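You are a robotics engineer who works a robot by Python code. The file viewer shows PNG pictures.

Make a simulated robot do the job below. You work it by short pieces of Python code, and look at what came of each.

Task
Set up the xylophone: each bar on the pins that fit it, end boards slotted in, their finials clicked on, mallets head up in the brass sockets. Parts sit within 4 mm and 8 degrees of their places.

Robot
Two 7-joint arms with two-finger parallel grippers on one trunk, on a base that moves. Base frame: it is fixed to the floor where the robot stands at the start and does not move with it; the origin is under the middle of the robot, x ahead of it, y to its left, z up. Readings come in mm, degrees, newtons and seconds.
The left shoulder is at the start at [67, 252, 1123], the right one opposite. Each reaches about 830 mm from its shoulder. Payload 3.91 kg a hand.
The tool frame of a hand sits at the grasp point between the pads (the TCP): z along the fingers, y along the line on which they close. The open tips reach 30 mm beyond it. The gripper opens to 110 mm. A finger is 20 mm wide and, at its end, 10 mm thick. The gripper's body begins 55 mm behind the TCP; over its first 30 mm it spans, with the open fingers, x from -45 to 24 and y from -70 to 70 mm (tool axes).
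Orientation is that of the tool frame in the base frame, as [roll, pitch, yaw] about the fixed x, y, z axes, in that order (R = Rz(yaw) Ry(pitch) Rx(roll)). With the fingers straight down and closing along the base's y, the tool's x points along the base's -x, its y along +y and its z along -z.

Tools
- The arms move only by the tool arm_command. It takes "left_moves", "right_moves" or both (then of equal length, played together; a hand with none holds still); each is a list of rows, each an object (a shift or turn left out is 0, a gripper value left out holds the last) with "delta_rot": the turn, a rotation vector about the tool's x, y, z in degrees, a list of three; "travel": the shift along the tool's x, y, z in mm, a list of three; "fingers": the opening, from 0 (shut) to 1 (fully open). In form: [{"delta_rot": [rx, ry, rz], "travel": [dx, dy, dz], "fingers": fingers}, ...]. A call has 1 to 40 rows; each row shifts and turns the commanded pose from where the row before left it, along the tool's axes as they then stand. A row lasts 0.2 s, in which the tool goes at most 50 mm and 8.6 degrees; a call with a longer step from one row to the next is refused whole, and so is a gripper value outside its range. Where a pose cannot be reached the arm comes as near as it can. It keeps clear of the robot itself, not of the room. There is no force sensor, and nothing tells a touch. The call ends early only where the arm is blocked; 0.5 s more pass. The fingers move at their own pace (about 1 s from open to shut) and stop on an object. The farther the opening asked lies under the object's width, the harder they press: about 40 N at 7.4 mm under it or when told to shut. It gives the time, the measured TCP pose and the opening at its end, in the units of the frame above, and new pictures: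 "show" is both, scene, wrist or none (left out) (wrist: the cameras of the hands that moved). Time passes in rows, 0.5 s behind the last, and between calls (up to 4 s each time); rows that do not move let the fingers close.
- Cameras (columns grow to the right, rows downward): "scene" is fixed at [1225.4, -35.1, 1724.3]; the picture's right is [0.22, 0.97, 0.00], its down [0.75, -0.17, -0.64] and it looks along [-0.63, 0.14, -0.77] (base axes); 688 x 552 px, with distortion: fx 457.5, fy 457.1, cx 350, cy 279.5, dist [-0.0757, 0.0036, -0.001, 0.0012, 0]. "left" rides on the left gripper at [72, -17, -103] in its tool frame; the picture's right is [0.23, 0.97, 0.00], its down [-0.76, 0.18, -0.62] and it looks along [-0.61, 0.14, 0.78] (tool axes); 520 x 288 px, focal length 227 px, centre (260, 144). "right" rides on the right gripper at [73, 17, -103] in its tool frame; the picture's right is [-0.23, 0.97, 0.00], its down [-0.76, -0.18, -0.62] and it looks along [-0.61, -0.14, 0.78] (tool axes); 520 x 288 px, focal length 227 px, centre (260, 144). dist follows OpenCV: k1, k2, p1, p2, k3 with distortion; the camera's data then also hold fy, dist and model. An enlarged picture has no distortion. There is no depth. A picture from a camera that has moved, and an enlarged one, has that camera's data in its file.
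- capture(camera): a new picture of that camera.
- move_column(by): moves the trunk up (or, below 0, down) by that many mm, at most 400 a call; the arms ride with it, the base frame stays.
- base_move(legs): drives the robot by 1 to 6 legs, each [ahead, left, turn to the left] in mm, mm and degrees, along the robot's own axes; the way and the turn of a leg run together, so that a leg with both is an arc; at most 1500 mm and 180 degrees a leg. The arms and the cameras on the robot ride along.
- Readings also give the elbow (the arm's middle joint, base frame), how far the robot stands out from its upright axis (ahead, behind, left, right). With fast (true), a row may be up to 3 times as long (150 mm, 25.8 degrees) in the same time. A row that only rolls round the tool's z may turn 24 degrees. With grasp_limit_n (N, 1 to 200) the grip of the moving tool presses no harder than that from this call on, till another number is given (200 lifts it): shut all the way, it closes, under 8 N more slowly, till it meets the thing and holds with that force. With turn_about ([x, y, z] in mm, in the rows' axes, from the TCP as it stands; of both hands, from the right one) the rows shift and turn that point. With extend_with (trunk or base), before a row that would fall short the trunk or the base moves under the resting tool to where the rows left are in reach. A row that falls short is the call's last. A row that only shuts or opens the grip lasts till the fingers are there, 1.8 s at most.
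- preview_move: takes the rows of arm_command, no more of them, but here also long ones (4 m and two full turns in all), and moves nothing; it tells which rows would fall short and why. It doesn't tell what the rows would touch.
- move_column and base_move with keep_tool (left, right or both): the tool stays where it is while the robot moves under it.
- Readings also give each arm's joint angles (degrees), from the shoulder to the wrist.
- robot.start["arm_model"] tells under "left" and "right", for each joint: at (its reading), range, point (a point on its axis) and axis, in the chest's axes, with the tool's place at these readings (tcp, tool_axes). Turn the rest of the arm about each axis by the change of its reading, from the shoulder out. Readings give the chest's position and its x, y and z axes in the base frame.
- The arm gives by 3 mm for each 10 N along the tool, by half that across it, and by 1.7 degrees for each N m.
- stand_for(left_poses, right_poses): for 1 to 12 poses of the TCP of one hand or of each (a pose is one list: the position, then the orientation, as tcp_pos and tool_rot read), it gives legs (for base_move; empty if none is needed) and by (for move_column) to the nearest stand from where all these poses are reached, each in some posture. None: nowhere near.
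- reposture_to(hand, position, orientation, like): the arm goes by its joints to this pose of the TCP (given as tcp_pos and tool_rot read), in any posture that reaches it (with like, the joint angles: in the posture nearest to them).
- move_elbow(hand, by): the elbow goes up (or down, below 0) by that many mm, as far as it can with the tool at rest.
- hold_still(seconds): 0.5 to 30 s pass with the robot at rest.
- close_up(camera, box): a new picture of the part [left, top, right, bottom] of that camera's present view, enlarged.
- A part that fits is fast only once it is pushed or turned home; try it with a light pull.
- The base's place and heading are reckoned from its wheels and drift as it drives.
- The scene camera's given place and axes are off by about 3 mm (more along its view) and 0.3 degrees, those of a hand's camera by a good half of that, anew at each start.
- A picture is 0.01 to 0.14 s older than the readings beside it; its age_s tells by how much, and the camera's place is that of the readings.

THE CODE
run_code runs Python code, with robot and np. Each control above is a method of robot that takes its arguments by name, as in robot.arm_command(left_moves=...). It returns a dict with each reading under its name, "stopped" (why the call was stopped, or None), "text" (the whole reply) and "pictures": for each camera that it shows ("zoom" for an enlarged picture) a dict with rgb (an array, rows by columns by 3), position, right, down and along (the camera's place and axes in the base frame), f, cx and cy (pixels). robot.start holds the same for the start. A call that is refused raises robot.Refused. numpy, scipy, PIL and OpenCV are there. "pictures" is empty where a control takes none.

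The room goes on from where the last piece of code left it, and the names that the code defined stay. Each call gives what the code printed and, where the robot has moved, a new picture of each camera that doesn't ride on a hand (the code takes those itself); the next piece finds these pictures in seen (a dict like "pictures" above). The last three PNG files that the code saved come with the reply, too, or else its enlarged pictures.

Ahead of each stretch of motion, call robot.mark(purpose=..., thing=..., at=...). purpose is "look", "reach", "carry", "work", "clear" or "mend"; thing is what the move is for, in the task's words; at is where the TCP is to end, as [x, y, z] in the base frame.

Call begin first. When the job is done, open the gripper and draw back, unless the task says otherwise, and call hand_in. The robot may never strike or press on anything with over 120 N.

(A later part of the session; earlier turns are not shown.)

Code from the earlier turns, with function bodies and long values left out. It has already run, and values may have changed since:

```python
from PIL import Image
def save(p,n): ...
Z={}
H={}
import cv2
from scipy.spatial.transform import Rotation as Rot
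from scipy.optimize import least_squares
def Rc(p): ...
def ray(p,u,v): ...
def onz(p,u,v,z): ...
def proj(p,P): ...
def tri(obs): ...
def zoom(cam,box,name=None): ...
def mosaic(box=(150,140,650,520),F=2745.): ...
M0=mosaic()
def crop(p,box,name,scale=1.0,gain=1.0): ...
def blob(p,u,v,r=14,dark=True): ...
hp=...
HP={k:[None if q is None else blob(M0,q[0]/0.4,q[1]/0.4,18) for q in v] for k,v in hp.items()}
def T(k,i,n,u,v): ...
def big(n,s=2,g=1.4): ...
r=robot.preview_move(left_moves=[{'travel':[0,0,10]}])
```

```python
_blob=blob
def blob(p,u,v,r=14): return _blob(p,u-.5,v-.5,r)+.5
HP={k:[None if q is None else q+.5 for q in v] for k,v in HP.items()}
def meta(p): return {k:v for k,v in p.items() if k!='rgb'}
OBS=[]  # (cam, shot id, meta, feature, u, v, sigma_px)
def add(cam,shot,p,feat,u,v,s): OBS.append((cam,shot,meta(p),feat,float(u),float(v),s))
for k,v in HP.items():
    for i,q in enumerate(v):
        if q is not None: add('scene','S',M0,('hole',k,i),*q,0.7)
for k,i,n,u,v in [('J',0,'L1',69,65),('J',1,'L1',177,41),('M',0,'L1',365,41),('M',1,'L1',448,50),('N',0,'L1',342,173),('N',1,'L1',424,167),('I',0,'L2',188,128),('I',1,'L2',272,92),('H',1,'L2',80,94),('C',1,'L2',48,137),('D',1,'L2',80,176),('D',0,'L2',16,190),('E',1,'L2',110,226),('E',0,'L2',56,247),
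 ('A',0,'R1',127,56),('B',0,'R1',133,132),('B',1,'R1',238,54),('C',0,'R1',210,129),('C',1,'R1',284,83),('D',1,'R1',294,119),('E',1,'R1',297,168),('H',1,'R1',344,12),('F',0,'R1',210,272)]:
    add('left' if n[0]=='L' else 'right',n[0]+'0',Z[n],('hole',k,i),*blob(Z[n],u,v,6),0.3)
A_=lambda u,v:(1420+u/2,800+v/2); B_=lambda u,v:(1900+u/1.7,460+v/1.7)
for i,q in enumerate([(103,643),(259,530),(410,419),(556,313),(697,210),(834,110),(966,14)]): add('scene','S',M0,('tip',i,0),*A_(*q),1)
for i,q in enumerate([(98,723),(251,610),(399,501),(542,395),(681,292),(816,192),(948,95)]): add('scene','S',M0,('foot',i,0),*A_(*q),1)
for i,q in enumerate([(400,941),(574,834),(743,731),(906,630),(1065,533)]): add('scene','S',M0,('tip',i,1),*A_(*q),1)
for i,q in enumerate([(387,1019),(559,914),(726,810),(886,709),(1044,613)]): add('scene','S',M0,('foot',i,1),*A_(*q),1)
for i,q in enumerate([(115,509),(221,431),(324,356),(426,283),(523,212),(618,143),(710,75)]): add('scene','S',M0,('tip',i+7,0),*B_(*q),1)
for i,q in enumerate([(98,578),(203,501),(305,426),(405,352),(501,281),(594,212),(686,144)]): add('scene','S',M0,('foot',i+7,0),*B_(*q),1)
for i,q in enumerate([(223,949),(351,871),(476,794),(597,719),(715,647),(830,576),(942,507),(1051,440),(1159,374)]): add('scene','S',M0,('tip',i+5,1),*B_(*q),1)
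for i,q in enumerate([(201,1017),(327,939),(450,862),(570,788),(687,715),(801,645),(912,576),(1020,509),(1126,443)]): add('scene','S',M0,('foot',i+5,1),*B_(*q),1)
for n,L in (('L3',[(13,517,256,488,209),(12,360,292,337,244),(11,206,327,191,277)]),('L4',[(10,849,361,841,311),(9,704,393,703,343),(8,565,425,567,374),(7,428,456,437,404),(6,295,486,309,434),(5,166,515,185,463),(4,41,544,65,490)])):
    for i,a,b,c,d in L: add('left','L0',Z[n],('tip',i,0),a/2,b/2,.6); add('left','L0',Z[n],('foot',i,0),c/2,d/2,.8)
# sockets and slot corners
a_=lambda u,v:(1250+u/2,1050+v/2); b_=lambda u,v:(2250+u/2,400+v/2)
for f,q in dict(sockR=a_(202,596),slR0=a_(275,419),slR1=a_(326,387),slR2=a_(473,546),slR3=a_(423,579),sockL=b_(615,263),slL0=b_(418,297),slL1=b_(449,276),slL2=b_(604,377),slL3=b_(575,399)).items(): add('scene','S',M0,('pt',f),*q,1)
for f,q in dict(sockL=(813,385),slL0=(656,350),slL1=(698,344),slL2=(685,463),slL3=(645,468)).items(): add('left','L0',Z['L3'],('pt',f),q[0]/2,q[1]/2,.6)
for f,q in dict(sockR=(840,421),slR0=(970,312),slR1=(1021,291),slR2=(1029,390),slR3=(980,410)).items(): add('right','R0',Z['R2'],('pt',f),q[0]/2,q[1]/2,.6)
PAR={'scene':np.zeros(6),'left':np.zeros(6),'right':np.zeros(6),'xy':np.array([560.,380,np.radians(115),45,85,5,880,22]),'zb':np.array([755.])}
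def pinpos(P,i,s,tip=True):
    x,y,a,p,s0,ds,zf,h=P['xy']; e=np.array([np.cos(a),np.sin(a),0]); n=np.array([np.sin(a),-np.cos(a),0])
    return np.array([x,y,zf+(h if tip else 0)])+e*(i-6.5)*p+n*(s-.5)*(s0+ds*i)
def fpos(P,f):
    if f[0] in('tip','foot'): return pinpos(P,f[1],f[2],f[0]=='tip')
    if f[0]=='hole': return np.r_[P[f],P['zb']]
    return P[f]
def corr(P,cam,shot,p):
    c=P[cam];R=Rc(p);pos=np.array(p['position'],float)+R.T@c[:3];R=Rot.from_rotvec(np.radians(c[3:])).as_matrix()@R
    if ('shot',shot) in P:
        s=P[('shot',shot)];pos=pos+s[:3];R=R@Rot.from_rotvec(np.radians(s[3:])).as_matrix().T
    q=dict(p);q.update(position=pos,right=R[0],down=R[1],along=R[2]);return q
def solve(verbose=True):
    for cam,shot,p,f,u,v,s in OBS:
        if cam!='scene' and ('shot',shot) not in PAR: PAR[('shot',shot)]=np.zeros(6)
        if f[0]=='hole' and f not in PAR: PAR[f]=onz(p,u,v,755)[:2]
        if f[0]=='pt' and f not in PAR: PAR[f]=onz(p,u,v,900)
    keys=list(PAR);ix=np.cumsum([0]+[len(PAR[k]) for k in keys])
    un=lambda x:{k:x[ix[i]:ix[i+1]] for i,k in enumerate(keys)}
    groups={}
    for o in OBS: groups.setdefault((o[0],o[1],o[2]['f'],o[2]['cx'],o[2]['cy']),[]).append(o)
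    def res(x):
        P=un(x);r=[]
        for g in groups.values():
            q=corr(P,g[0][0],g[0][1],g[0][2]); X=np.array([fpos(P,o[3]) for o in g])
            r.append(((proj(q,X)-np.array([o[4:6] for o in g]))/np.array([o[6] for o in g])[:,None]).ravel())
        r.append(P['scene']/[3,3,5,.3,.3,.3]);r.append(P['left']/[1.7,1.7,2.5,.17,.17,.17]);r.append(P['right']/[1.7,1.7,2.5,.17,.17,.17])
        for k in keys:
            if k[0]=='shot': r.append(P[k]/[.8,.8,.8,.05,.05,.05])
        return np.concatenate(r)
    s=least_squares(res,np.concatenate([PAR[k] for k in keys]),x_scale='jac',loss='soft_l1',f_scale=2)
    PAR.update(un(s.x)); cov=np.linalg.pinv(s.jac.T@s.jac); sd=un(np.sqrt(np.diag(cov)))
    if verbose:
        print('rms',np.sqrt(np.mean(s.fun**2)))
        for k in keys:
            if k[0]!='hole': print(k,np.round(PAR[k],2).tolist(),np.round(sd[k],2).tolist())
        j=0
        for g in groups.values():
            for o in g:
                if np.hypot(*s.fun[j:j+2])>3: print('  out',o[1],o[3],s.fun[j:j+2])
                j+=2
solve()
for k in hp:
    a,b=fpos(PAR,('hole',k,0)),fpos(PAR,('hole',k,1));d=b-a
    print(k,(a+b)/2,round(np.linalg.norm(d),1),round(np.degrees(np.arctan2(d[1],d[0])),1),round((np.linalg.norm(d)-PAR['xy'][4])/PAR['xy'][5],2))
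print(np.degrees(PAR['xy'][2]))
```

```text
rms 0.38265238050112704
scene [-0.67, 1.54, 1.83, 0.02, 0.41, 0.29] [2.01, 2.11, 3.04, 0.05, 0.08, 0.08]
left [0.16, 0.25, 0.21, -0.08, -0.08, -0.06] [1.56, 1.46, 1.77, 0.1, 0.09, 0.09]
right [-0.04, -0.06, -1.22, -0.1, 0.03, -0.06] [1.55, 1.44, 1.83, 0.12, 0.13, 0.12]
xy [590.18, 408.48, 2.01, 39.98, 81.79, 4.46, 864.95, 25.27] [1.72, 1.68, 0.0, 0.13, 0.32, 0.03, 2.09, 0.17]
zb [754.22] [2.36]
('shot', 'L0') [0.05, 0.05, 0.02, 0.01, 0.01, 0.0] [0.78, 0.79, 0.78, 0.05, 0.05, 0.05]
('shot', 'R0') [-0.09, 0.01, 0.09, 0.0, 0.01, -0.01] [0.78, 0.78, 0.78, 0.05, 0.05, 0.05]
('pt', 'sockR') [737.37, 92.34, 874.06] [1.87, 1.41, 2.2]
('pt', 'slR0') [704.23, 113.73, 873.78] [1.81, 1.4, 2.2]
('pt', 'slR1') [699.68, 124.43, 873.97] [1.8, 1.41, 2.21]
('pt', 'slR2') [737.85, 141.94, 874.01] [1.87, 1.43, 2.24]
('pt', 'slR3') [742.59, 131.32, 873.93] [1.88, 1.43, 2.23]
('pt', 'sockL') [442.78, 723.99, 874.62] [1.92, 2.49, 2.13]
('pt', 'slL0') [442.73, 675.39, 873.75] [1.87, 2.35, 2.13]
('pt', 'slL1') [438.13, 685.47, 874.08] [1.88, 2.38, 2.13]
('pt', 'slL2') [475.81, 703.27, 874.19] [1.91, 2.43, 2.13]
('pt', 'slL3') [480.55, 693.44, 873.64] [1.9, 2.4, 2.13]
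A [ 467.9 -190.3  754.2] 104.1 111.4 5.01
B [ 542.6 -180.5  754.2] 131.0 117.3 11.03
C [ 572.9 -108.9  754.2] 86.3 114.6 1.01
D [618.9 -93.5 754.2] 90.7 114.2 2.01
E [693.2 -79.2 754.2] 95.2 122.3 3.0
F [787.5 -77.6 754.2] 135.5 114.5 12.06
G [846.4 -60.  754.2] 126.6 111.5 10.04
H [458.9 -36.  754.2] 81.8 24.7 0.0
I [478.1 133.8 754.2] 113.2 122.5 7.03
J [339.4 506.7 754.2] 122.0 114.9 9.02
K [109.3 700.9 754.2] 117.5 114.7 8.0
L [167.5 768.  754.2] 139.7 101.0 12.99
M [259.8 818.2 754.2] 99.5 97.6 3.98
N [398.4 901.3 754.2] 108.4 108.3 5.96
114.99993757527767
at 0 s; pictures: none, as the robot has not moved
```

```python
IDX={'H':0,'C':1,'D':2,'E':3,'M':4,'A':5,'N':6,'I':7,'K':8,'J':9,'G':10,'B':11,'F':12,'L':13}
SC=corr(PAR,'scene','S',M0)
an=np.radians(25);nv=np.array([np.cos(an),np.sin(an),0]);ev=np.array([-np.sin(an),np.cos(an),0])
def ne(P): P=np.asarray(P,float); return np.array([P@nv,P@ev,P[2]])
def W(n,e,z): return n*nv+e*ev+np.array([0,0,z])
for q in[(68,498),(895,58),(1210,248),(317,931)]: print('table',ne(onz(SC,q[0]/.4,q[1]/.4,740)))
def ortho(p,n0,n1,e0,e1,z,s=4,name=None,gain=1.2,grid=20):
    ee,nn=np.meshgrid(np.arange(e0,e1,1/s)+.5/s,np.arange(n0,n1,1/s)+.5/s)
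    X=nn[...,None]*nv+ee[...,None]*ev+np.array([0,0,z]);uv=(proj(p,X)-.5).astype(np.float32)
    im=cv2.remap(p['rgb'],uv[...,0],uv[...,1],cv2.INTER_CUBIC);im=(255*(im/255.)**(1/gain)).astype(np.uint8)
    if grid:
        for e in range(int(np.ceil(e0/grid))*grid,int(e1),grid): cv2.line(im,(int((e-e0)*s),0),(int((e-e0)*s),10),(0,255,255),1);cv2.putText(im,str(e),(int((e-e0)*s)-12,22),0,.35,(0,255,255))
        for n in range(int(np.ceil(n0/grid))*grid,int(n1),grid): cv2.line(im,(0,int((n-n0)*s)),(10,int((n-n0)*s)),(0,255,255),1);cv2.putText(im,str(n),(12,int((n-n0)*s)+4),0,.35,(0,255,255))
    if name: Image.fromarray(im).save(name+'.png')
    return im
ortho(SC,440,560,-450,-250,754.2,6,'a');ortho(SC,280,830,-600,820,754.2,1.1,'b',grid=50)
zoom('left',[0,0,200,60],'L5');big('L5')
```

```text
table [ 302.5 -542.   740. ]
table [316.1 768.1 740. ]
table [831.4 763.3 740. ]
table [ 822.3 -547.5  740. ]
at 0 s; pictures: a.png, b.png, L5.png
```

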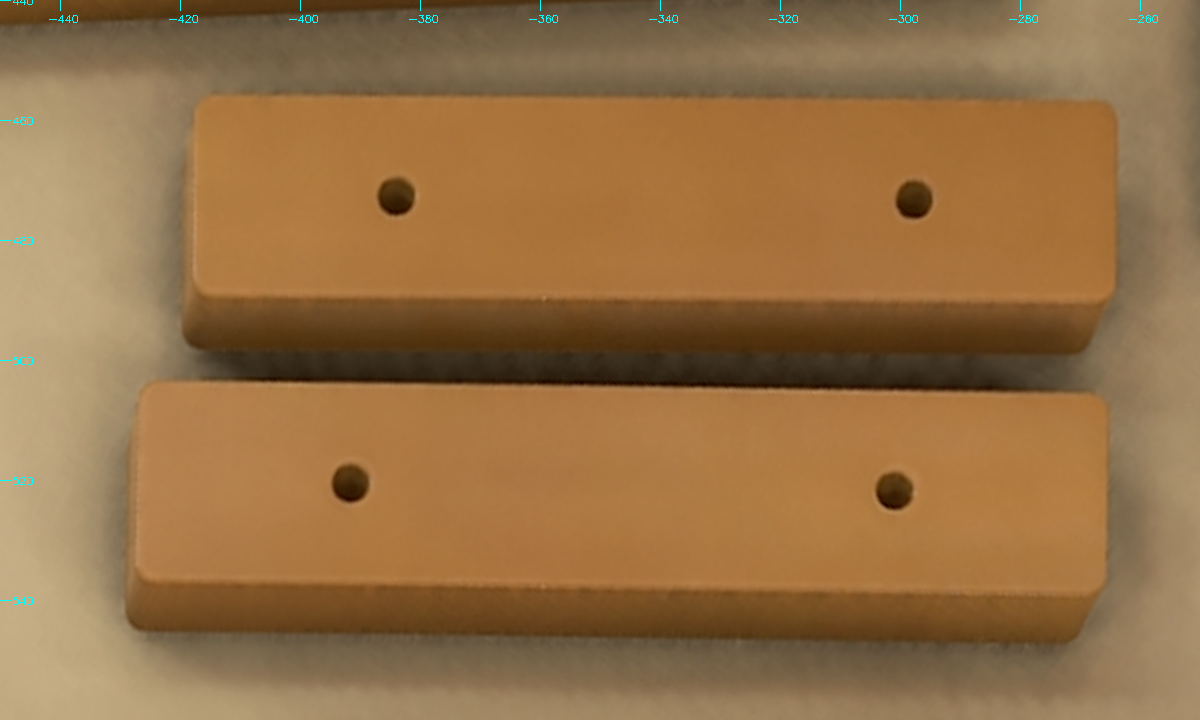

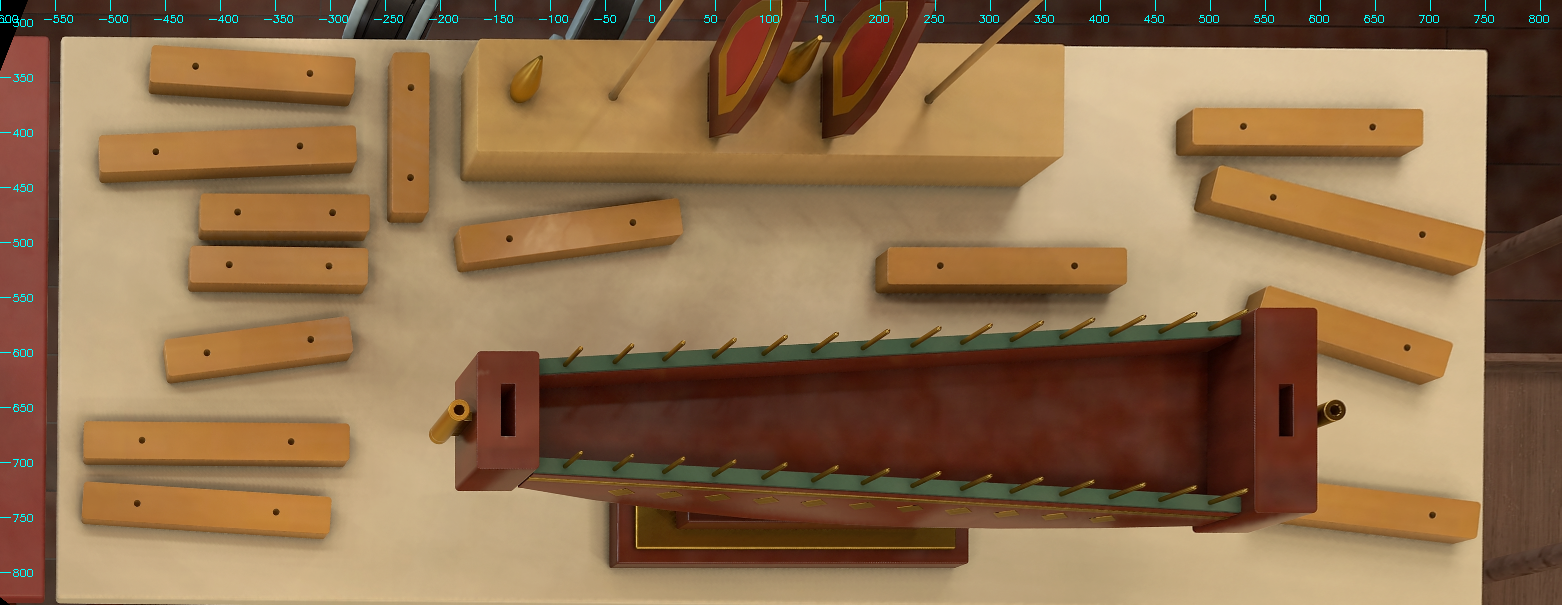

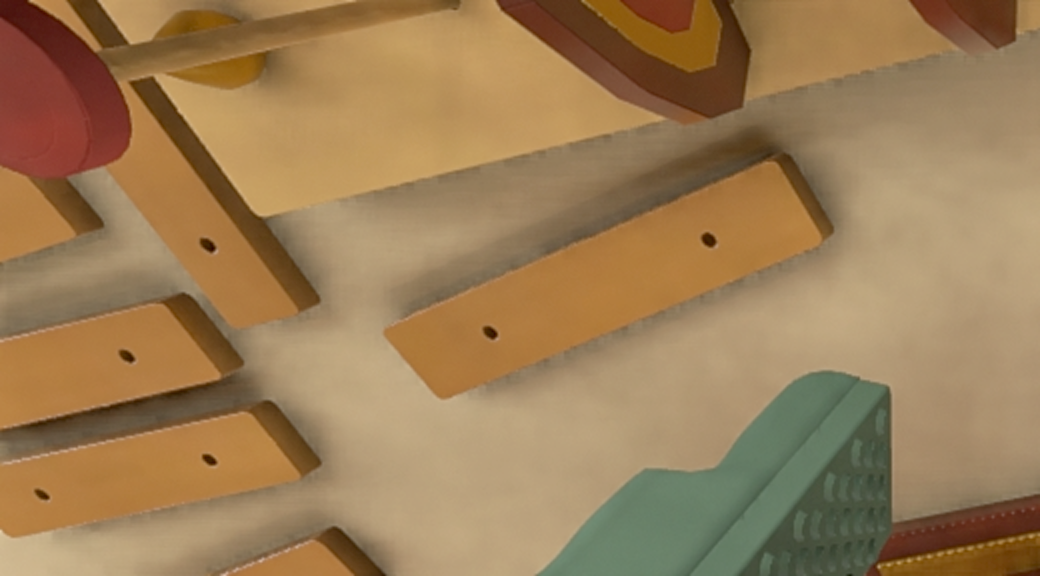

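```python
c_=lambda u,v:(920+u/1.4,400+v/1.4)
def vert(p,uv,X):
    o,d=ray(p,*uv); t=((X[:2]-o[:2])@d[:2])/(d[:2]@d[:2]); Y=o+t*d; return Y, np.linalg.norm(Y[:2]-X[:2])
b=onz(SC,*c_(203,866),740);print('holder corner',ne(b),vert(SC,c_(193,793),b))
zt=vert(SC,c_(193,793),b)[0][2]
for n,q in dict(c0=(26,604),c1=(193,793),malR=(407,535),malL=(1037,188),s0=(568,387),s1=(645,460),s2=(797,266),s3=(870,333),eb1=(678,481),eb2=(902,354)).items(): print(n,ne(onz(SC,*c_(*q),zt)))
mR=onz(SC,*c_(407,535),zt);print('head top',vert(SC,c_(389,142),mR))
def onn(p,uv,n):
    o,d=ray(p,*uv);return o+d*(n-o@nv)/(d@nv)
n0=ne(mR)[0]
for n,q in dict(fin1=(189,558),fin2=(733,216),peg1=(629,143),peg2=(870,18),pegb1=(628,173),pegb2=(869,48)).items(): print(n,ne(onn(SC,c_(*q),n0)))
def pose(P,yaw): return [*map(float,P),180.,0.,float(yaw)]
def barc(k):
    a,b=fpos(PAR,('hole',k,0)),fpos(PAR,('hole',k,1));d=b-a;return (a+b)/2,np.degrees(np.arctan2(d[1],d[0]))
def pinc(i): return (pinpos(PAR,i,0)+pinpos(PAR,i,1))/2
up=np.array([0,0,1.])
for ks in('HCDEAI','HCDEAIGBF','GBF'):
    ps=[pose(barc(k)[0]+18*up,barc(k)[1]+180) for k in ks if k in 'AEHGFB']+[pose(pinc(IDX[k])+45*up,205) for k in ks if k in 'HIGF']
    print(ks,robot.stand_for(right_poses=ps)['text'])
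ps=[pose(barc(k)[0]+18*up,barc(k)[1]) for k in 'JKLMN']+[pose(pinc(i)+45*up,205) for i in (4,13)]
print(robot.stand_for(left_poses=ps)['text'])
crop(M0,[1000,740,1120,900],'a',6,1.3);crop(M0,[1270,390,1630,760],'b',3,1.5)
```

```text
holder corner [ 433.7 -173.7  740. ] (array([466.4,  25.2, 777.8]), np.float64(0.691875134531398))
c0 [ 334.4 -172.9  777.8]
c1 [ 433.3 -174.3  777.8]
malR [385.9 -55.7 777.8]
malL [388.1 225.2 777.8]
s0 [364.2  29.1 777.8]
s1 [407.4  28.5 777.8]
s2 [366.3 130.3 777.8]
s3 [407.6 128.8 777.8]
eb1 [421.8  31.2 777.8]
eb2 [422.2 130.8 777.8]
head top (array([373.1, 111.4, 951.3]), np.float64(1.1448440208590758))
fin1 [ 385.9 -139.7  823. ]
fin2 [385.9  81.3 843.9]
peg1 [385.9  35.5 901.1]
peg2 [385.9 136.5 900.5]
pegb1 [385.9  35.4 888.4]
pegb2 [385.9 137.2 887.4]
HCDEAI legs: [[150.0, 300.0, 0.0], [0.0, 0.0, 15.0]]
by: 0.0
HCDEAIGBF legs: [[75.0, 225.0, 0.0], [0.0, 0.0, 60.0]]
by: 0.0
GBF legs: [[150.0, 150.0, 0.0], [0.0, 0.0, 60.0]]
by: 0.0
legs: [[75.0, 225.0, 0.0]]
by: 0.0
at 0 s; pictures: scene, a.png, b.png
```

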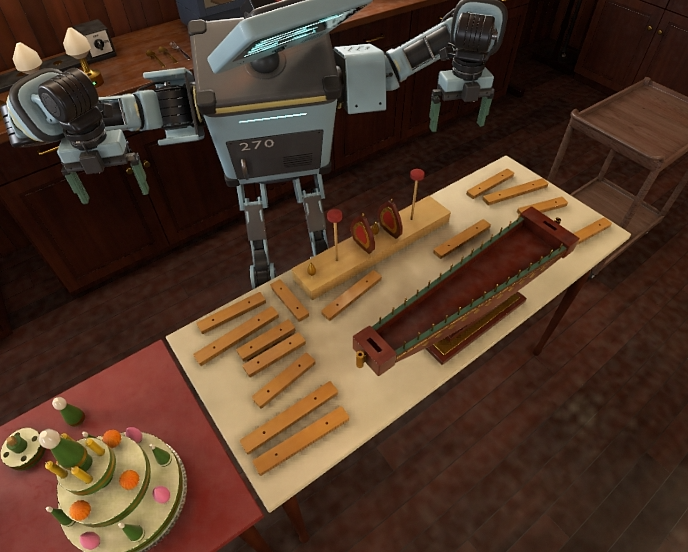

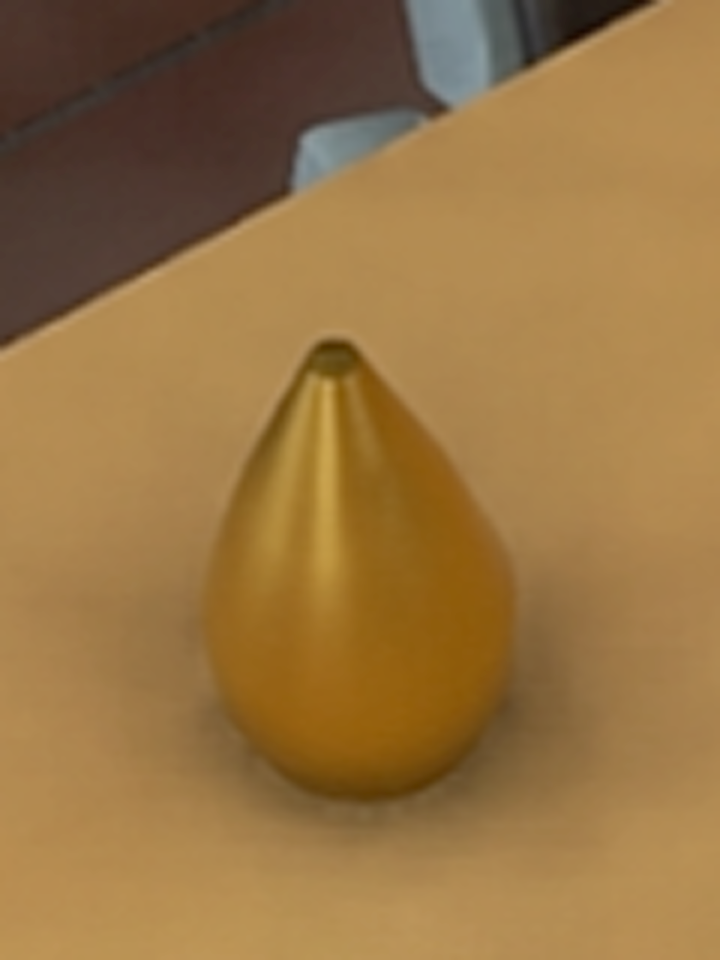

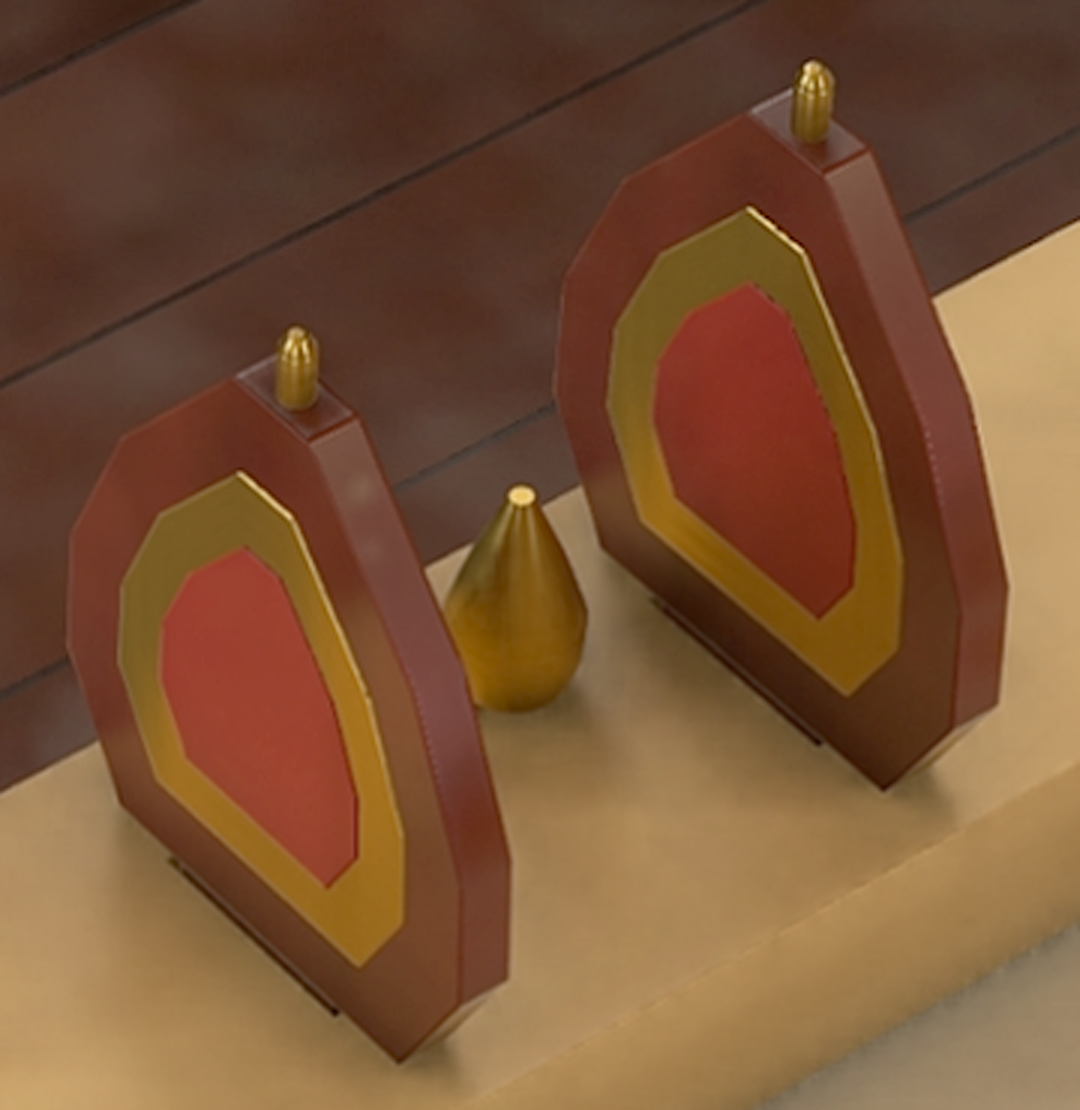

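```python
zoom('scene',[190,90,380,310],'a');big('a',1.6,1.8)
zoom('scene',[0,50,200,215],'b');big('b',1.6,1.5)
zoom('scene',[330,0,520,140],'c');big('c',1.6,1.5)
```

```text
at 0 s; pictures: a.png, b.png, c.png
```

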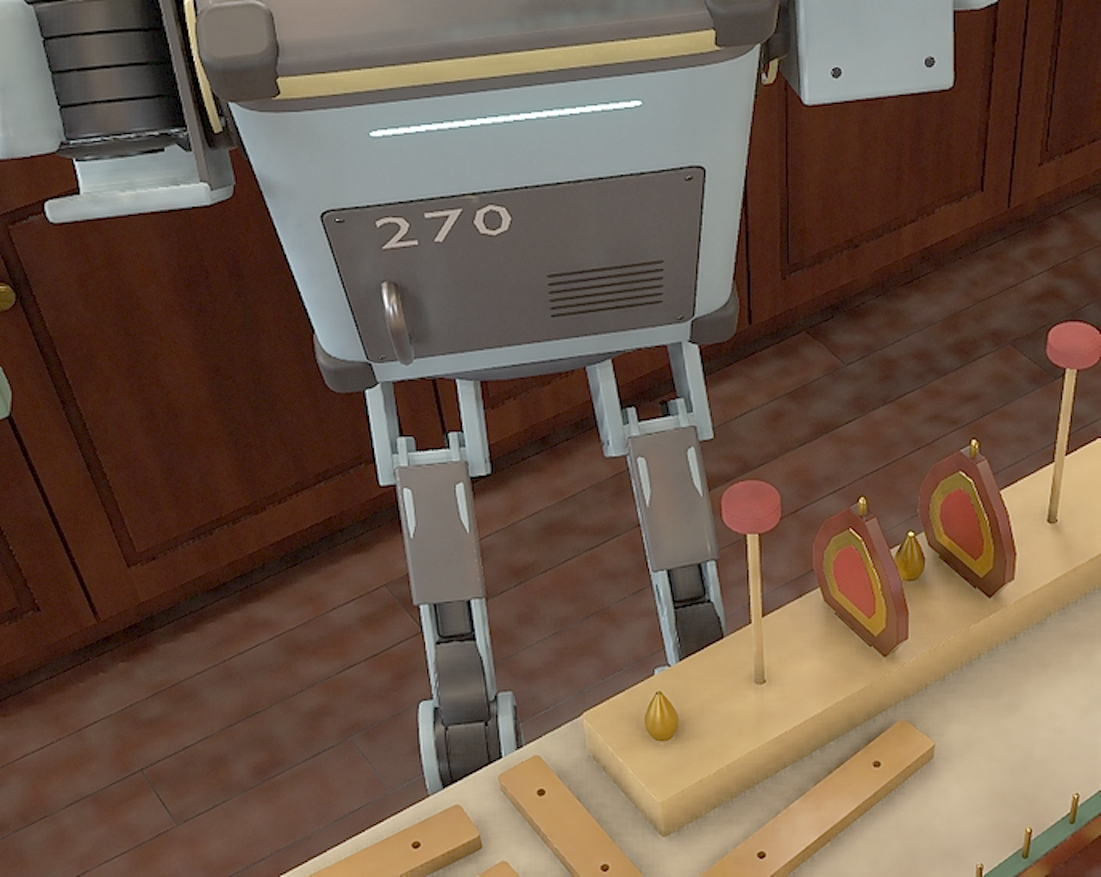

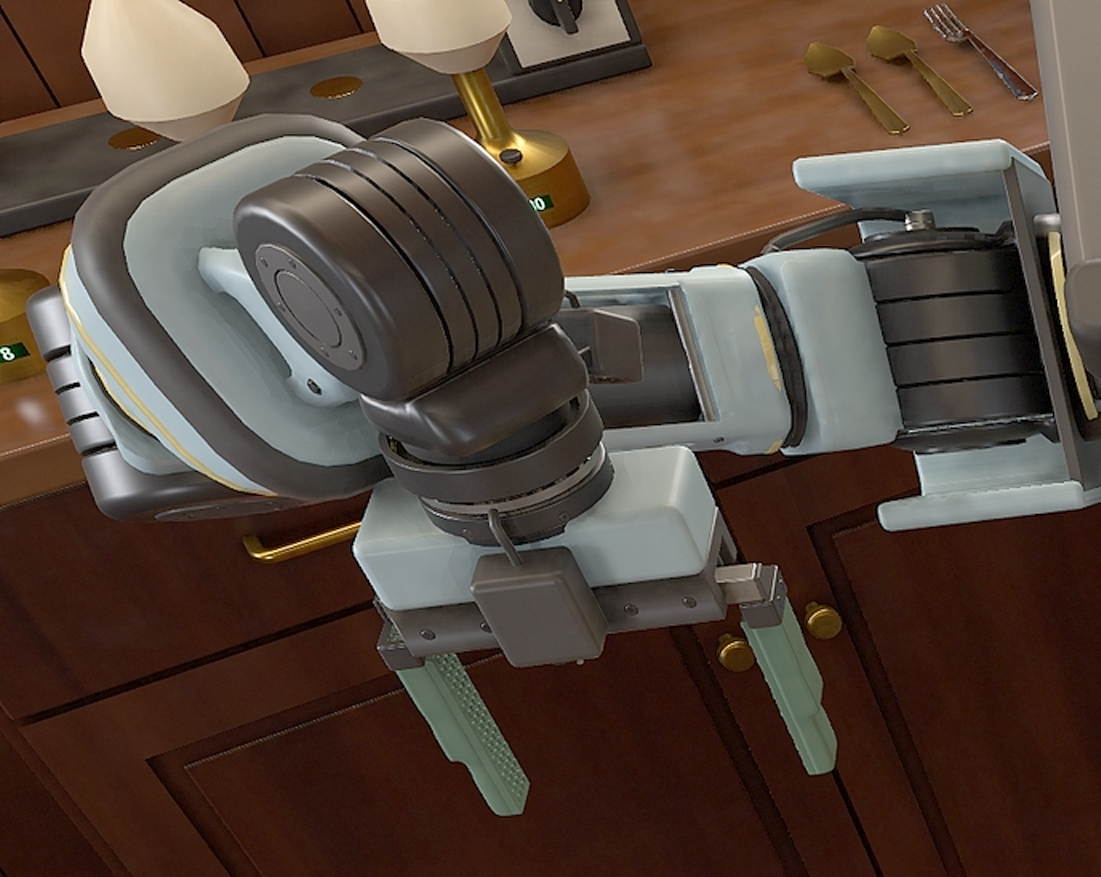

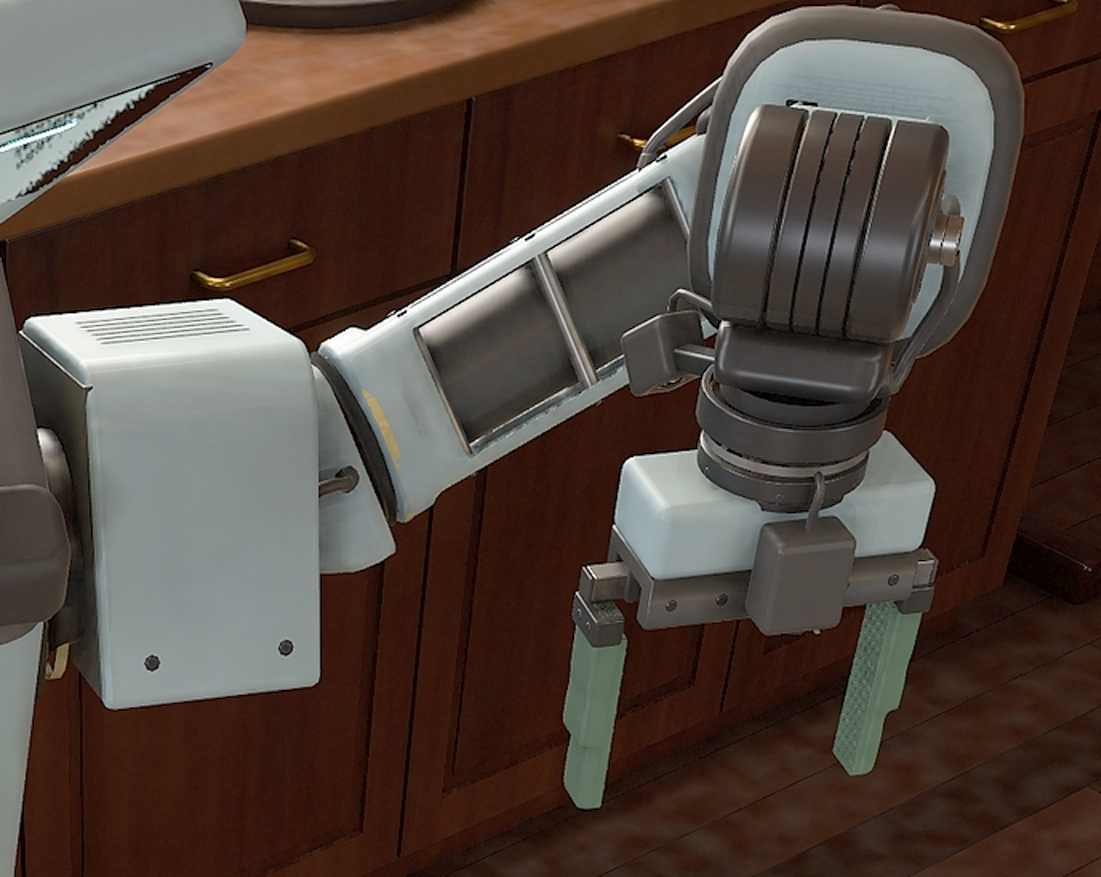

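```python
Sa=corr(PAR,'scene','S',Z['a'])
def sym(p,a,b,s=1.6):
    f=lambda x:np.r_[proj(p,[x[0],-x[1],x[2]])-np.array(a)/s,proj(p,[x[0],x[1],x[2]])-np.array(b)/s]
    r=least_squares(f,[0,100,700]);return r.x,np.abs(r.fun).max()
print('yellow',sym(Sa,(277,88),(716,40)));print('door top',sym(Sa,(323,212),(705,168)));print('door bottom',sym(Sa,(368,362),(694,320)))
print('corner',sym(Sa,(330,388),(735,335)))
print('thigh top',sym(Sa,(432,465),(663,432)));print('thigh bot',sym(Sa,(450,602),(685,565)));print('knee',sym(Sa,(458,642),(695,603)))
AM=robot.start['arm_model']
def fk(h,q,full=False):
    m=AM[h];R=np.eye(3);t=np.zeros(3);pts=[]
    for j in range(7):
        p=np.array(m['point'][j]);a=np.array(m['axis'][j]);a=a/np.linalg.norm(a)
        pts.append(R@p+t)
        Rj=Rot.from_rotvec(a*np.radians(q[j]-m['at'][j])).as_matrix()
        t=t+R@(p-Rj@p);R=R@Rj
    P=R@np.array(m['tcp'])+t;Rt=R@np.array(m['tool_axes']).T
    return (P,Rt,np.array(pts)) if full else (P,Rt)
for h in AM:
    P,Rt,pts=fk(h,AM[h]['at'],True);print(h,np.linalg.norm(pts[3]-pts[1]),np.linalg.norm(pts[5]-pts[3]),np.linalg.norm(P-pts[5]))
    for q4 in(2,20,40,60):
        q=list(AM[h]['at']);q[3]=q4;pts=fk(h,q,True)[2];print(q4,np.linalg.norm(pts[5]-pts[1]))
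print(np.array(robot.start['chest axes']).T@np.array(AM['left']['tool_axes']).T)
```

```text
yellow (array([ 150.7,  138.1, 1143.1]), np.float64(0.5413043308324745))
door top (array([ 118.8,  131.4, 1033.9]), np.float64(0.947445124345279))
door bottom (array([-25.1, 136.8, 802.2]), np.float64(0.6173590932249908))
corner (array([-36.7, 173.4, 772.6]), np.float64(0.7141948265481801))
thigh top (array([-38.1, 104. , 675.2]), np.float64(0.038734793669391365))
thigh bot (array([-36.2, 114.4, 508.2]), np.float64(0.24515180072279463))
knee (array([ 66.5, 108.7, 556.9]), np.float64(0.5376900653843677))
left 334.12696688534436 308.63643660462384 189.98855228671013
2 640.9070043242608
20 640.6593242295833
40 621.9255400910071
60 584.3291043235922
right 334.1984590030301 308.6747317160898 190.0412849882888
2 641.0116905247746
20 640.7738517318784
40 622.0477581857516
60 584.4553800346946
[[-1.  0. -0.]
 [ 0.  1.  0.]
 [ 0.  0. -1.]]
at 0 s; pictures: none, as the robot has not moved
```

```python
def rv(a,deg): return Rot.from_rotvec(np.multiply.outer(np.radians(deg),a)).as_matrix()
KM={}
for h in AM:
    m=AM[h];R=np.eye(3);ax=[]
    for j in range(7):
        a=np.array(m['axis'][j]);a=a/np.linalg.norm(a);ax.append(R@a);R=R@rv(a,-m['at'][j])
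    P,Rt,pts=fk(h,np.zeros(7),True);KM[h]=dict(ax=np.round(ax),pts=pts,P=P,Rt=np.round(Rt),rng=np.array(m['range']))
    print(h,np.round(ax,2).tolist(),pts.tolist(),P,np.round(Rt,2))
```

```text
left [[0.0, -1.0, 0.0], [1.0, 0.0, 0.0], [-0.0, 0.0, 1.0], [-0.0, -1.0, 0.0], [-0.0, 0.0, 1.0], [-0.0, -1.0, 0.0], [-0.0, 0.0, 1.0]] [[20.0, 182.0, 0.0], [20.0, 252.0, 0.0], [20.00907025850215, 251.93957047264797, -99.82247375216974], [50.02854210302547, 251.98511815614125, -332.77596532416663], [19.972191124301503, 251.98695955097708, -431.07177277521214], [19.953128726104637, 251.87291521016584, -639.9582649917106], [20.002439814132746, 251.89507348643173, -694.8935640027053]] [  20.   251.9 -829.9] [[-1.  0.  0.]
 [ 0.  1. -0.]
 [-0. -0. -1.]]
right [[0.0, -1.0, 0.0], [-1.0, 0.0, -0.0], [0.0, -0.0, -1.0], [-0.0, -1.0, 0.0], [0.0, -0.0, -1.0], [-0.0, -1.0, 0.0], [0.0, -0.0, -1.0]] [[20.0, -182.0, 0.0], [19.999999999999996, -252.0, 0.0], [20.044276430446835, -252.03054854043575, -99.84291214895714], [50.105597470115924, -251.9901232128834, -332.84560600278974], [20.202782718350818, -252.04075920550946, -431.11558669841156], [20.216999724858113, -251.9791513880051, -640.0616945883495], [20.28802182869498, -251.97911345892373, -695.1322398540296]] [  20.2 -251.9 -830.1] [[-1.  0.  0.]
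 [ 0.  1. -0.]
 [-0. -0. -1.]]
at 0 s; pictures: none, as the robot has not moved
```

```python
import warnings; warnings.filterwarnings('ignore')
RNG=np.array(AM['left']['range']);T0=np.diag([-1.,1,-1])
def Rz(d): return rv(np.array([0,0,1.]),d)
def Ry(d): return rv(np.array([0,1.,0]),d)
def Rdown(yaw): return Rz(yaw)@np.diag([1.,-1,-1])
CH0=np.array([48.1,0,1132.3]);CR0=np.array(robot.start['chest axes']).T
def chest(stand):
    n,e,hd=stand[:3];return W(n,e,0)+Rz(hd)@CH0,Rz(hd)@CR0
SW=np.arange(-180,180,5.)
def ikall(h,P,R,ch):
    s=1 if h=='left' else -1;Pc=ch[1].T@(P-ch[0]);Rt=ch[1].T@R;S=np.array([20,252.*s,0]);w=Pc-190*Rt[:,2]-S;d=np.linalg.norm(w)
    u=np.array([30,0,-333.]);f=np.array([-30,0,-307.]);lu,lf=np.linalg.norm(u),np.linalg.norm(f)
    c=(d*d-lu*lu-lf*lf)/(2*lu*lf)
    if c>=1: return None
    q4=np.degrees(np.arccos(c)+np.arctan2(30,333)+np.arctan2(30,307));R4=Ry(-q4);w0=u+R4@f
    Ra=Rot.align_vectors([w/d],[w0/d])[0].as_matrix();Rs=rv(w/d,SW)@Ra
    a=Rot.from_matrix(Rs).as_euler('YXZ',degrees=True);q1,q2,q3=-a[:,0],s*a[:,1],s*a[:,2]
    A=np.c_[q1,q2,q3];B=np.c_[q1+180,180-q2,q3+180];B=(B+180)%360-180
    Rw=np.transpose(Rs@R4,(0,2,1))@Rt@T0;b=Rot.from_matrix(Rw).as_euler('ZYZ',degrees=True)
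    C=np.c_[s*b[:,0],-b[:,1],s*b[:,2]];D=np.c_[C[:,0]+180,-C[:,1],C[:,2]+180];D=(D+180)%360-180
    Wr=C if h=='left' else D
    el=(Rs@u+S)@ch[1].T+ch[0]
    Q=np.concatenate([np.c_[X,np.full(len(SW),q4),Wr] for X in(A,B)]);el=np.r_[el,el]
    mg=np.minimum(Q-RNG[:,0],RNG[:,1]-Q);mg[:,3]=np.minimum(q4-20,144-q4)
    return Q,mg,el
def best(h,P,R,ch):
    r=ikall(h,P,R,ch)
    if r is None: return -50,None,None
    Q,mg,el=r;m=mg.min(1)-np.maximum(0,1060-el[:,2])*.3;i=np.argmax(m);return m[i],Q[i],el[i]
for h in AM:
    Q,mg,el=ikall(h,np.array(robot.start[h+'_tcp_pos']),Rdown(180),(CH0,CR0));i=np.argmin(np.abs(Q-AM[h]['at']).sum(1));print(Q[i],el[i])
def targets(h,ks,flip):
    L=[]
    for k in ks:
        c,a=barc(k);L.append((k,c+21*up,Rdown(205 if k=='H' else a+flip)));L.append((IDX[k],pinc(IDX[k])+50*up,Rdown(205)))
    return L
for h,ks,es,hs in(('right','HABEIGF',range(60,301,40),(25,35,45,55,65)),('left','KLMNJ',range(100,381,40),(-5,5,15,25,35))):
  for flip in(0,180):
    L=targets(h,ks,flip);out=[]
    for n in(100,130,160,190,220):
        for e in es:
            for hd in hs:
                ch=chest((n,e,hd));ms=[best(h,P,R,ch)[0] for _,P,R in L];out.append((round(min(ms),1),n,e,hd,L[int(np.argmin(ms))][0]))
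    print(h,flip)
    for n in(100,130,160,190,220): print('  ',sorted([o for o in out if o[1]==n],reverse=True,key=lambda o:o[0])[:4])
```

```text
[  43.   115.6   11.1  117.   125.  -100.7   29.4] [  55.5  549.8 1274.6]
[ 150.9   61.2  -89.7  103.6  -66.3  113.9 -132.5] [ 222.3 -529.5 1224.4]
right 0
   [(np.float64(2.9), 100, 180, 55, 'I'), (np.float64(2.2), 100, 140, 45, 'H'), (np.float64(1.3), 100, 140, 55, 'I'), (np.float64(1.1), 100, 180, 65, 'I')]
   [(np.float64(5.3), 130, 180, 35, 'H'), (np.float64(2.4), 130, 180, 45, 'I'), (np.float64(1.5), 130, 220, 55, 'I'), (np.float64(-0.9), 130, 140, 45, 'H')]
   [(np.float64(4.6), 160, 220, 35, 'I'), (np.float64(2.1), 160, 180, 35, 'H'), (np.float64(-0.1), 160, 220, 45, 'I'), (np.float64(-1.7), 160, 220, 65, 'I')]
   [(np.float64(6.0), 190, 220, 25, 'I'), (np.float64(1.6), 190, 180, 25, 'H'), (np.float64(0.0), 190, 220, 35, 'I'), (np.float64(-0.5), 190, 260, 35, 'G')]
   [(np.float64(2.0), 220, 260, 25, 'G'), (np.float64(1.3), 220, 220, 25, 'I'), (np.float64(-0.5), 220, 260, 65, 'I'), (np.float64(-1.4), 220, 180, 25, 'H')]
right 180
   [(np.float64(2.9), 100, 180, 55, 'I'), (np.float64(2.2), 100, 140, 45, 'H'), (np.float64(1.3), 100, 140, 55, 'I'), (np.float64(1.1), 100, 180, 65, 'I')]
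   [(np.float64(5.3), 130, 180, 35, 'H'), (np.float64(2.4), 130, 180, 45, 'I'), (np.float64(1.5), 130, 220, 55, 'I'), (np.float64(-0.9), 130, 140, 45, 'H')]
   [(np.float64(4.6), 160, 220, 35, 'I'), (np.float64(2.1), 160, 180, 35, 'H'), (np.float64(-0.1), 160, 220, 45, 'I'), (np.float64(-1.7), 160, 220, 65, 'I')]
   [(np.float64(6.0), 190, 220, 25, 'I'), (np.float64(1.6), 190, 180, 25, 'H'), (np.float64(0.0), 190, 220, 35, 'I'), (np.float64(-0.5), 190, 260, 35, 'G')]
   [(np.float64(2.0), 220, 260, 25, 'G'), (np.float64(1.3), 220, 220, 25, 'I'), (np.float64(-0.5), 220, 260, 65, 'I'), (np.float64(-1.4), 220, 180, 25, 'H')]
left 0
   [(np.float64(13.6), 100, 140, 15, 'K'), (np.float64(12.5), 100, 140, 5, 'J'), (np.float64(12.0), 100, 100, 5, 'J'), (np.float64(6.9), 100, 180, 5, 'K')]
   [(np.float64(13.8), 130, 100, 15, 'J'), (np.float64(10.2), 130, 140, 15, 'K'), (np.float64(7.3), 130, 140, 5, 'J'), (np.float64(6.8), 130, 100, 5, 'J')]
   [(np.float64(15.2), 160, 100, 25, 'K'), (np.float64(8.7), 160, 140, 25, 4), (np.float64(8.5), 160, 100, 15, 'J'), (np.float64(7.4), 160, 140, 15, 'K')]
   [(np.float64(11.0), 190, 100, 25, 'J'), (np.float64(6.4), 190, 140, 25, 'K'), (np.float64(4.7), 190, 140, 15, 'J'), (np.float64(3.7), 190, 100, 35, 4)]
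   [(np.float64(7.3), 220, 100, 35, 4), (np.float64(5.9), 220, 100, 25, 'J'), (np.float64(3.8), 220, 140, 25, 'K'), (np.float64(0.1), 220, 140, 15, 'J')]
left 180
   [(np.float64(7.8), 100, 140, 5, 'J'), (np.float64(6.9), 100, 180, 5, 'K'), (np.float64(6.8), 100, 180, -5, 'J'), (np.float64(6.6), 100, 100, 5, 'J')]
   [(np.float64(7.3), 130, 140, 5, 'J'), (np.float64(6.8), 130, 100, 5, 'J'), (np.float64(4.1), 130, 180, 5, 'K'), (np.float64(3.9), 130, 180, 15, 'J')]
   [(np.float64(7.4), 160, 100, 15, 'J'), (np.float64(7.4), 160, 140, 15, 'K'), (np.float64(2.4), 160, 140, 5, 'J'), (np.float64(1.9), 160, 100, 5, 'J')]
   [(np.float64(5.1), 190, 140, 25, 'J'), (np.float64(4.7), 190, 140, 15, 'J'), (np.float64(3.6), 190, 100, 15, 'J'), (np.float64(3.0), 190, 100, 35, 'J')]
   [(np.float64(5.2), 220, 100, 25, 'J'), (np.float64(3.8), 220, 140, 25, 'K'), (np.float64(0.1), 220, 100, 35, 'J'), (np.float64(0.1), 220, 140, 15, 'J')]
at 0 s; pictures: none, as the robot has not moved
```

```python
def table(h,L,st):
    ch=chest(st);print(h,st,' '.join(f"{k}:{best(h,P,R,ch)[0]:.0f}" for k,P,R in L))
for st in[(130,100,25),(145,100,25),(160,100,25),(130,120,25),(130,120,20),(145,120,25),(120,100,20),(130,80,25),(110,100,25)]:
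    table('right',targets('right','HCDEAI',0),st);table('left',targets('left','KLMNJ',0),st)
L=targets('right','GBF',0);out=[]
for n in(100,130,160,190):
    for e in range(80,261,20):
        for hd in (25,35,45,55,65):
            ch=chest((n,e,hd));ms=[best('right',P,R,ch)[0] for _,P,R in L];out.append((round(float(min(ms)),1),n,e,hd,L[int(np.argmin(ms))][0]))
for hd in(25,35,45,55,65): print(sorted([o for o in out if o[3]==hd],reverse=True,key=lambda o:o[0])[:4])
R2=Rdown(205)
LR=[('eb',W(386,35,885),R2),('ebup',W(386,35,990),R2),('slot',W(707,-186,1020),R2),('fin',W(386,-140,815),R2),('peg',W(707,-186,1045),R2),('mal',W(386,-56,960),R2),('malup',W(386,-56,1040),R2),('sock',W(707,-228,1100),R2)]
LL=[('eb',W(386,136,885),R2),('ebup',W(386,136,990),R2),('slot',W(707,428,1020),R2),('fin',W(375,86,815),R2),('peg',W(707,428,1045),R2),('mal',W(386,225,960),R2),('malup',W(386,225,1040),R2),('sock',W(707,469,1100),R2)]
for st in[(40,100,25),(60,100,25),(80,100,25),(60,130,25),(60,70,25)]:
    table('right',LR,st);table('left',LL,st)
```

```text
right (130, 100, 25) H:3 0:34 C:24 1:35 D:33 2:36 E:47 3:36 A:10 5:33 I:17 7:21
left (130, 100, 25) K:19 8:37 L:35 13:33 M:48 4:13 N:-1 6:28 J:22 9:36
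right (145, 100, 25) H:0 0:34 C:21 1:35 D:30 2:36 E:46 3:37 A:9 5:34 I:15 7:23
left (145, 100, 25) K:17 8:37 L:33 13:34 M:48 4:15 N:15 6:30 J:19 9:37
right (160, 100, 25) H:-2 0:35 C:19 1:36 D:27 2:37 E:43 3:37 A:8 5:36 I:12 7:24
left (160, 100, 25) K:15 8:38 L:31 13:34 M:48 4:17 N:24 6:31 J:16 9:37
right (130, 120, 25) H:4 0:35 C:26 1:36 D:35 2:36 E:45 3:36 A:13 5:36 I:16 7:25
left (130, 120, 25) K:16 8:36 L:32 13:35 M:47 4:8 N:12 6:25 J:23 9:36
right (130, 120, 20) H:7 0:32 C:29 1:35 D:38 2:36 E:44 3:37 A:15 5:29 I:21 7:15
left (130, 120, 20) K:14 8:36 L:30 13:34 M:48 4:18 N:24 6:33 J:18 9:36
right (145, 120, 25) H:2 0:36 C:24 1:36 D:32 2:36 E:45 3:36 A:12 5:36 I:14 7:26
left (145, 120, 25) K:14 8:36 L:30 13:36 M:48 4:11 N:22 6:26 J:20 9:36
right (120, 100, 20) H:7 0:32 C:29 1:35 D:38 2:36 E:46 3:35 A:13 5:25 I:23 7:9
left (120, 100, 20) K:18 8:37 L:35 13:33 M:49 4:21 N:9 6:34 J:20 9:37
right (130, 80, 25) H:2 0:36 C:21 1:36 D:30 2:36 E:45 3:36 A:7 5:31 I:18 7:17
left (130, 80, 25) K:22 8:36 L:38 13:34 M:46 4:17 N:-50 6:31 J:22 9:36
right (110, 100, 25) H:6 0:33 C:27 1:34 D:36 2:35 E:46 3:35 A:12 5:31 I:21 7:18
left (110, 100, 25) K:21 8:35 L:39 13:34 M:48 4:9 N:-50 6:26 J:26 9:35
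[(7.6, 190, 200, 25, 12), (6.5, 190, 220, 25, 'G'), (2.8, 190, 180, 25, 12), (-2.9, 190, 160, 25, 12)]
[(24.9, 190, 220, 35, 'G'), (24.2, 190, 200, 35, 12), (20.2, 190, 180, 35, 12), (18.4, 160, 200, 35, 'G')]
[(32.9, 190, 200, 45, 'B'), (31.8, 190, 220, 45, 'G'), (30.5, 160, 180, 45, 'B'), (30.0, 190, 180, 45, 'B')]
[(34.9, 190, 180, 55, 'B'), (34.6, 160, 180, 55, 'B'), (33.7, 190, 200, 55, 10), (33.1, 130, 160, 55, 'B')]
[(34.5, 160, 160, 65, 10), (34.3, 130, 140, 65, 10), (33.3, 160, 140, 65, 10), (32.1, 190, 140, 65, 10)]
right (40, 100, 25) eb:17 ebup:17 slot:14 fin:10 peg:13 mal:8 malup:12 sock:15
left (40, 100, 25) eb:21 ebup:21 slot:26 fin:29 peg:24 mal:11 malup:14 sock:9
right (60, 100, 25) eb:14 ebup:14 slot:19 fin:6 peg:18 mal:4 malup:8 sock:12
left (60, 100, 25) eb:17 ebup:18 slot:28 fin:26 peg:26 mal:7 malup:11 sock:21
right (80, 100, 25) eb:10 ebup:11 slot:22 fin:2 peg:21 mal:1 malup:5 sock:14
left (80, 100, 25) eb:14 ebup:14 slot:28 fin:24 peg:26 mal:3 malup:7 sock:21
right (60, 130, 25) eb:10 ebup:11 slot:16 fin:6 peg:15 mal:3 malup:7 sock:16
left (60, 130, 25) eb:22 ebup:22 slot:28 fin:27 peg:27 mal:10 malup:13 sock:21
right (60, 70, 25) eb:17 ebup:18 slot:22 fin:6 peg:21 mal:7 malup:10 sock:13
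left (60, 70, 25) eb:14 ebup:14 slot:27 fin:22 peg:25 mal:5 malup:8 sock:20
at 0 s; pictures: none, as the robot has not moved
```

```python
ST=dict(robot.start);LOG=[]
def upd(r):
    for k,v in r.items():
        if k not in('pictures','text'): ST[k]=v
    if r.get('stopped'): print('STOPPED',r['stopped'])
    return r
def leg(cur,tgt):
    d=Rz(-cur[2])[:2,:2]@(np.array(tgt[:2])-cur[:2]);th=np.radians(tgt[2]-cur[2])
    V=np.array([[np.sin(th),-(1-np.cos(th))],[1-np.cos(th),np.sin(th)]])/th if abs(th)>1e-4 else np.eye(2)
    a=np.linalg.solve(V,d);return [round(float(a[0]),1),round(float(a[1]),1),round(float(tgt[2]-cur[2]),1)]
tg=W(130,115,0);lg=leg(np.zeros(3),[tg[0],tg[1],20]);print(lg)
robot.mark(purpose='reach',thing='bars',at=(tg+Rz(20)@np.array(ST['right_tcp_pos'])).round().tolist())
r=upd(robot.base_move(legs=[lg]));print(r['text'])
```

```text
[96.3, 145.5, 20.0]
t: 2.3
left_tcp_pos: [225.8, 672.8, 1159.8]
left_tool_rot: [-180.0, 0.1, -159.4]
left_grip_width: 109.9
left_joint angles: [42.5, 113.7, 13.1, 117.2, 124.3, -102.6, 30.7]
left_elbow: [-71.3, 698.1, 1265.6]
right_tcp_pos: [592.1, -10.4, 1169.4]
right_tool_rot: [180.0, 0.1, -159.4]
right_grip_width: 109.9
right_joint angles: [147.8, 61.4, -85.8, 104.0, -67.2, 115.2, -131.7]
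right_elbow: [468.6, -255.4, 1216.4]
trunk travel left (down, up): [-387.0, 127.0]
robot x, y, heading: [69.9, 161.3, 20.6]
stands out: [481.0, 296.0, 633.0, 599.0]
chest position: [114.7, 179.5, 1132.3]
chest axes: [[0.8266, 0.311, -0.469], [-0.3523, 0.9359, -0.0003], [0.4388, 0.1655, 0.8832]]
at 2 s; pictures: scene
```

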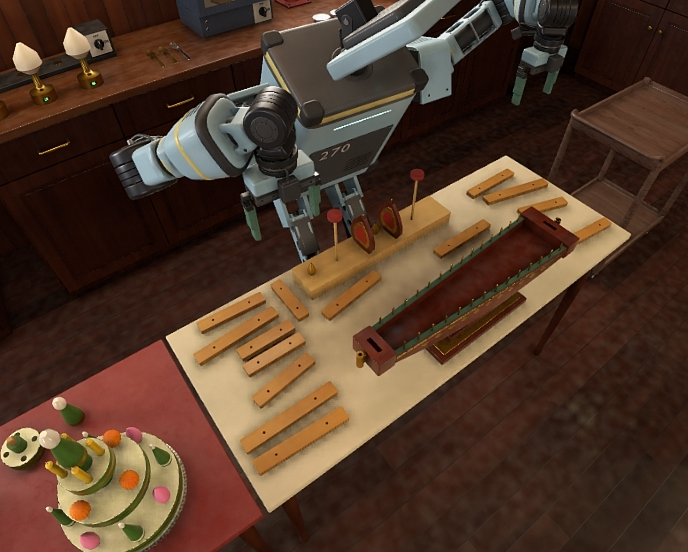

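```python
for c in('left','right'):
    H[c]=robot.capture(camera=c)['pictures'][c]
    R=Rot.from_euler('xyz',ST[c+'_tool_rot'],degrees=True).as_matrix()
    print(c,R.T@(H[c]['position']-np.array(ST[c+'_tcp_pos'])),np.round(Rc(H[c])@R,4).tolist())
    crop(H[c],[0,0,520,288],c,2.4)
```

```text
left [  71.5  -16.3 -101.1] [[0.2272, 0.9738, -0.0007], [-0.763, 0.1776, -0.6215], [-0.6051, 0.1418, 0.7834]]
right [  72.3   16.9 -102.1] [[-0.2272, 0.9738, -0.0009], [-0.7616, -0.1783, -0.623], [-0.6069, -0.1409, 0.7822]]
at 2 s; pictures: left.png, right.png
```

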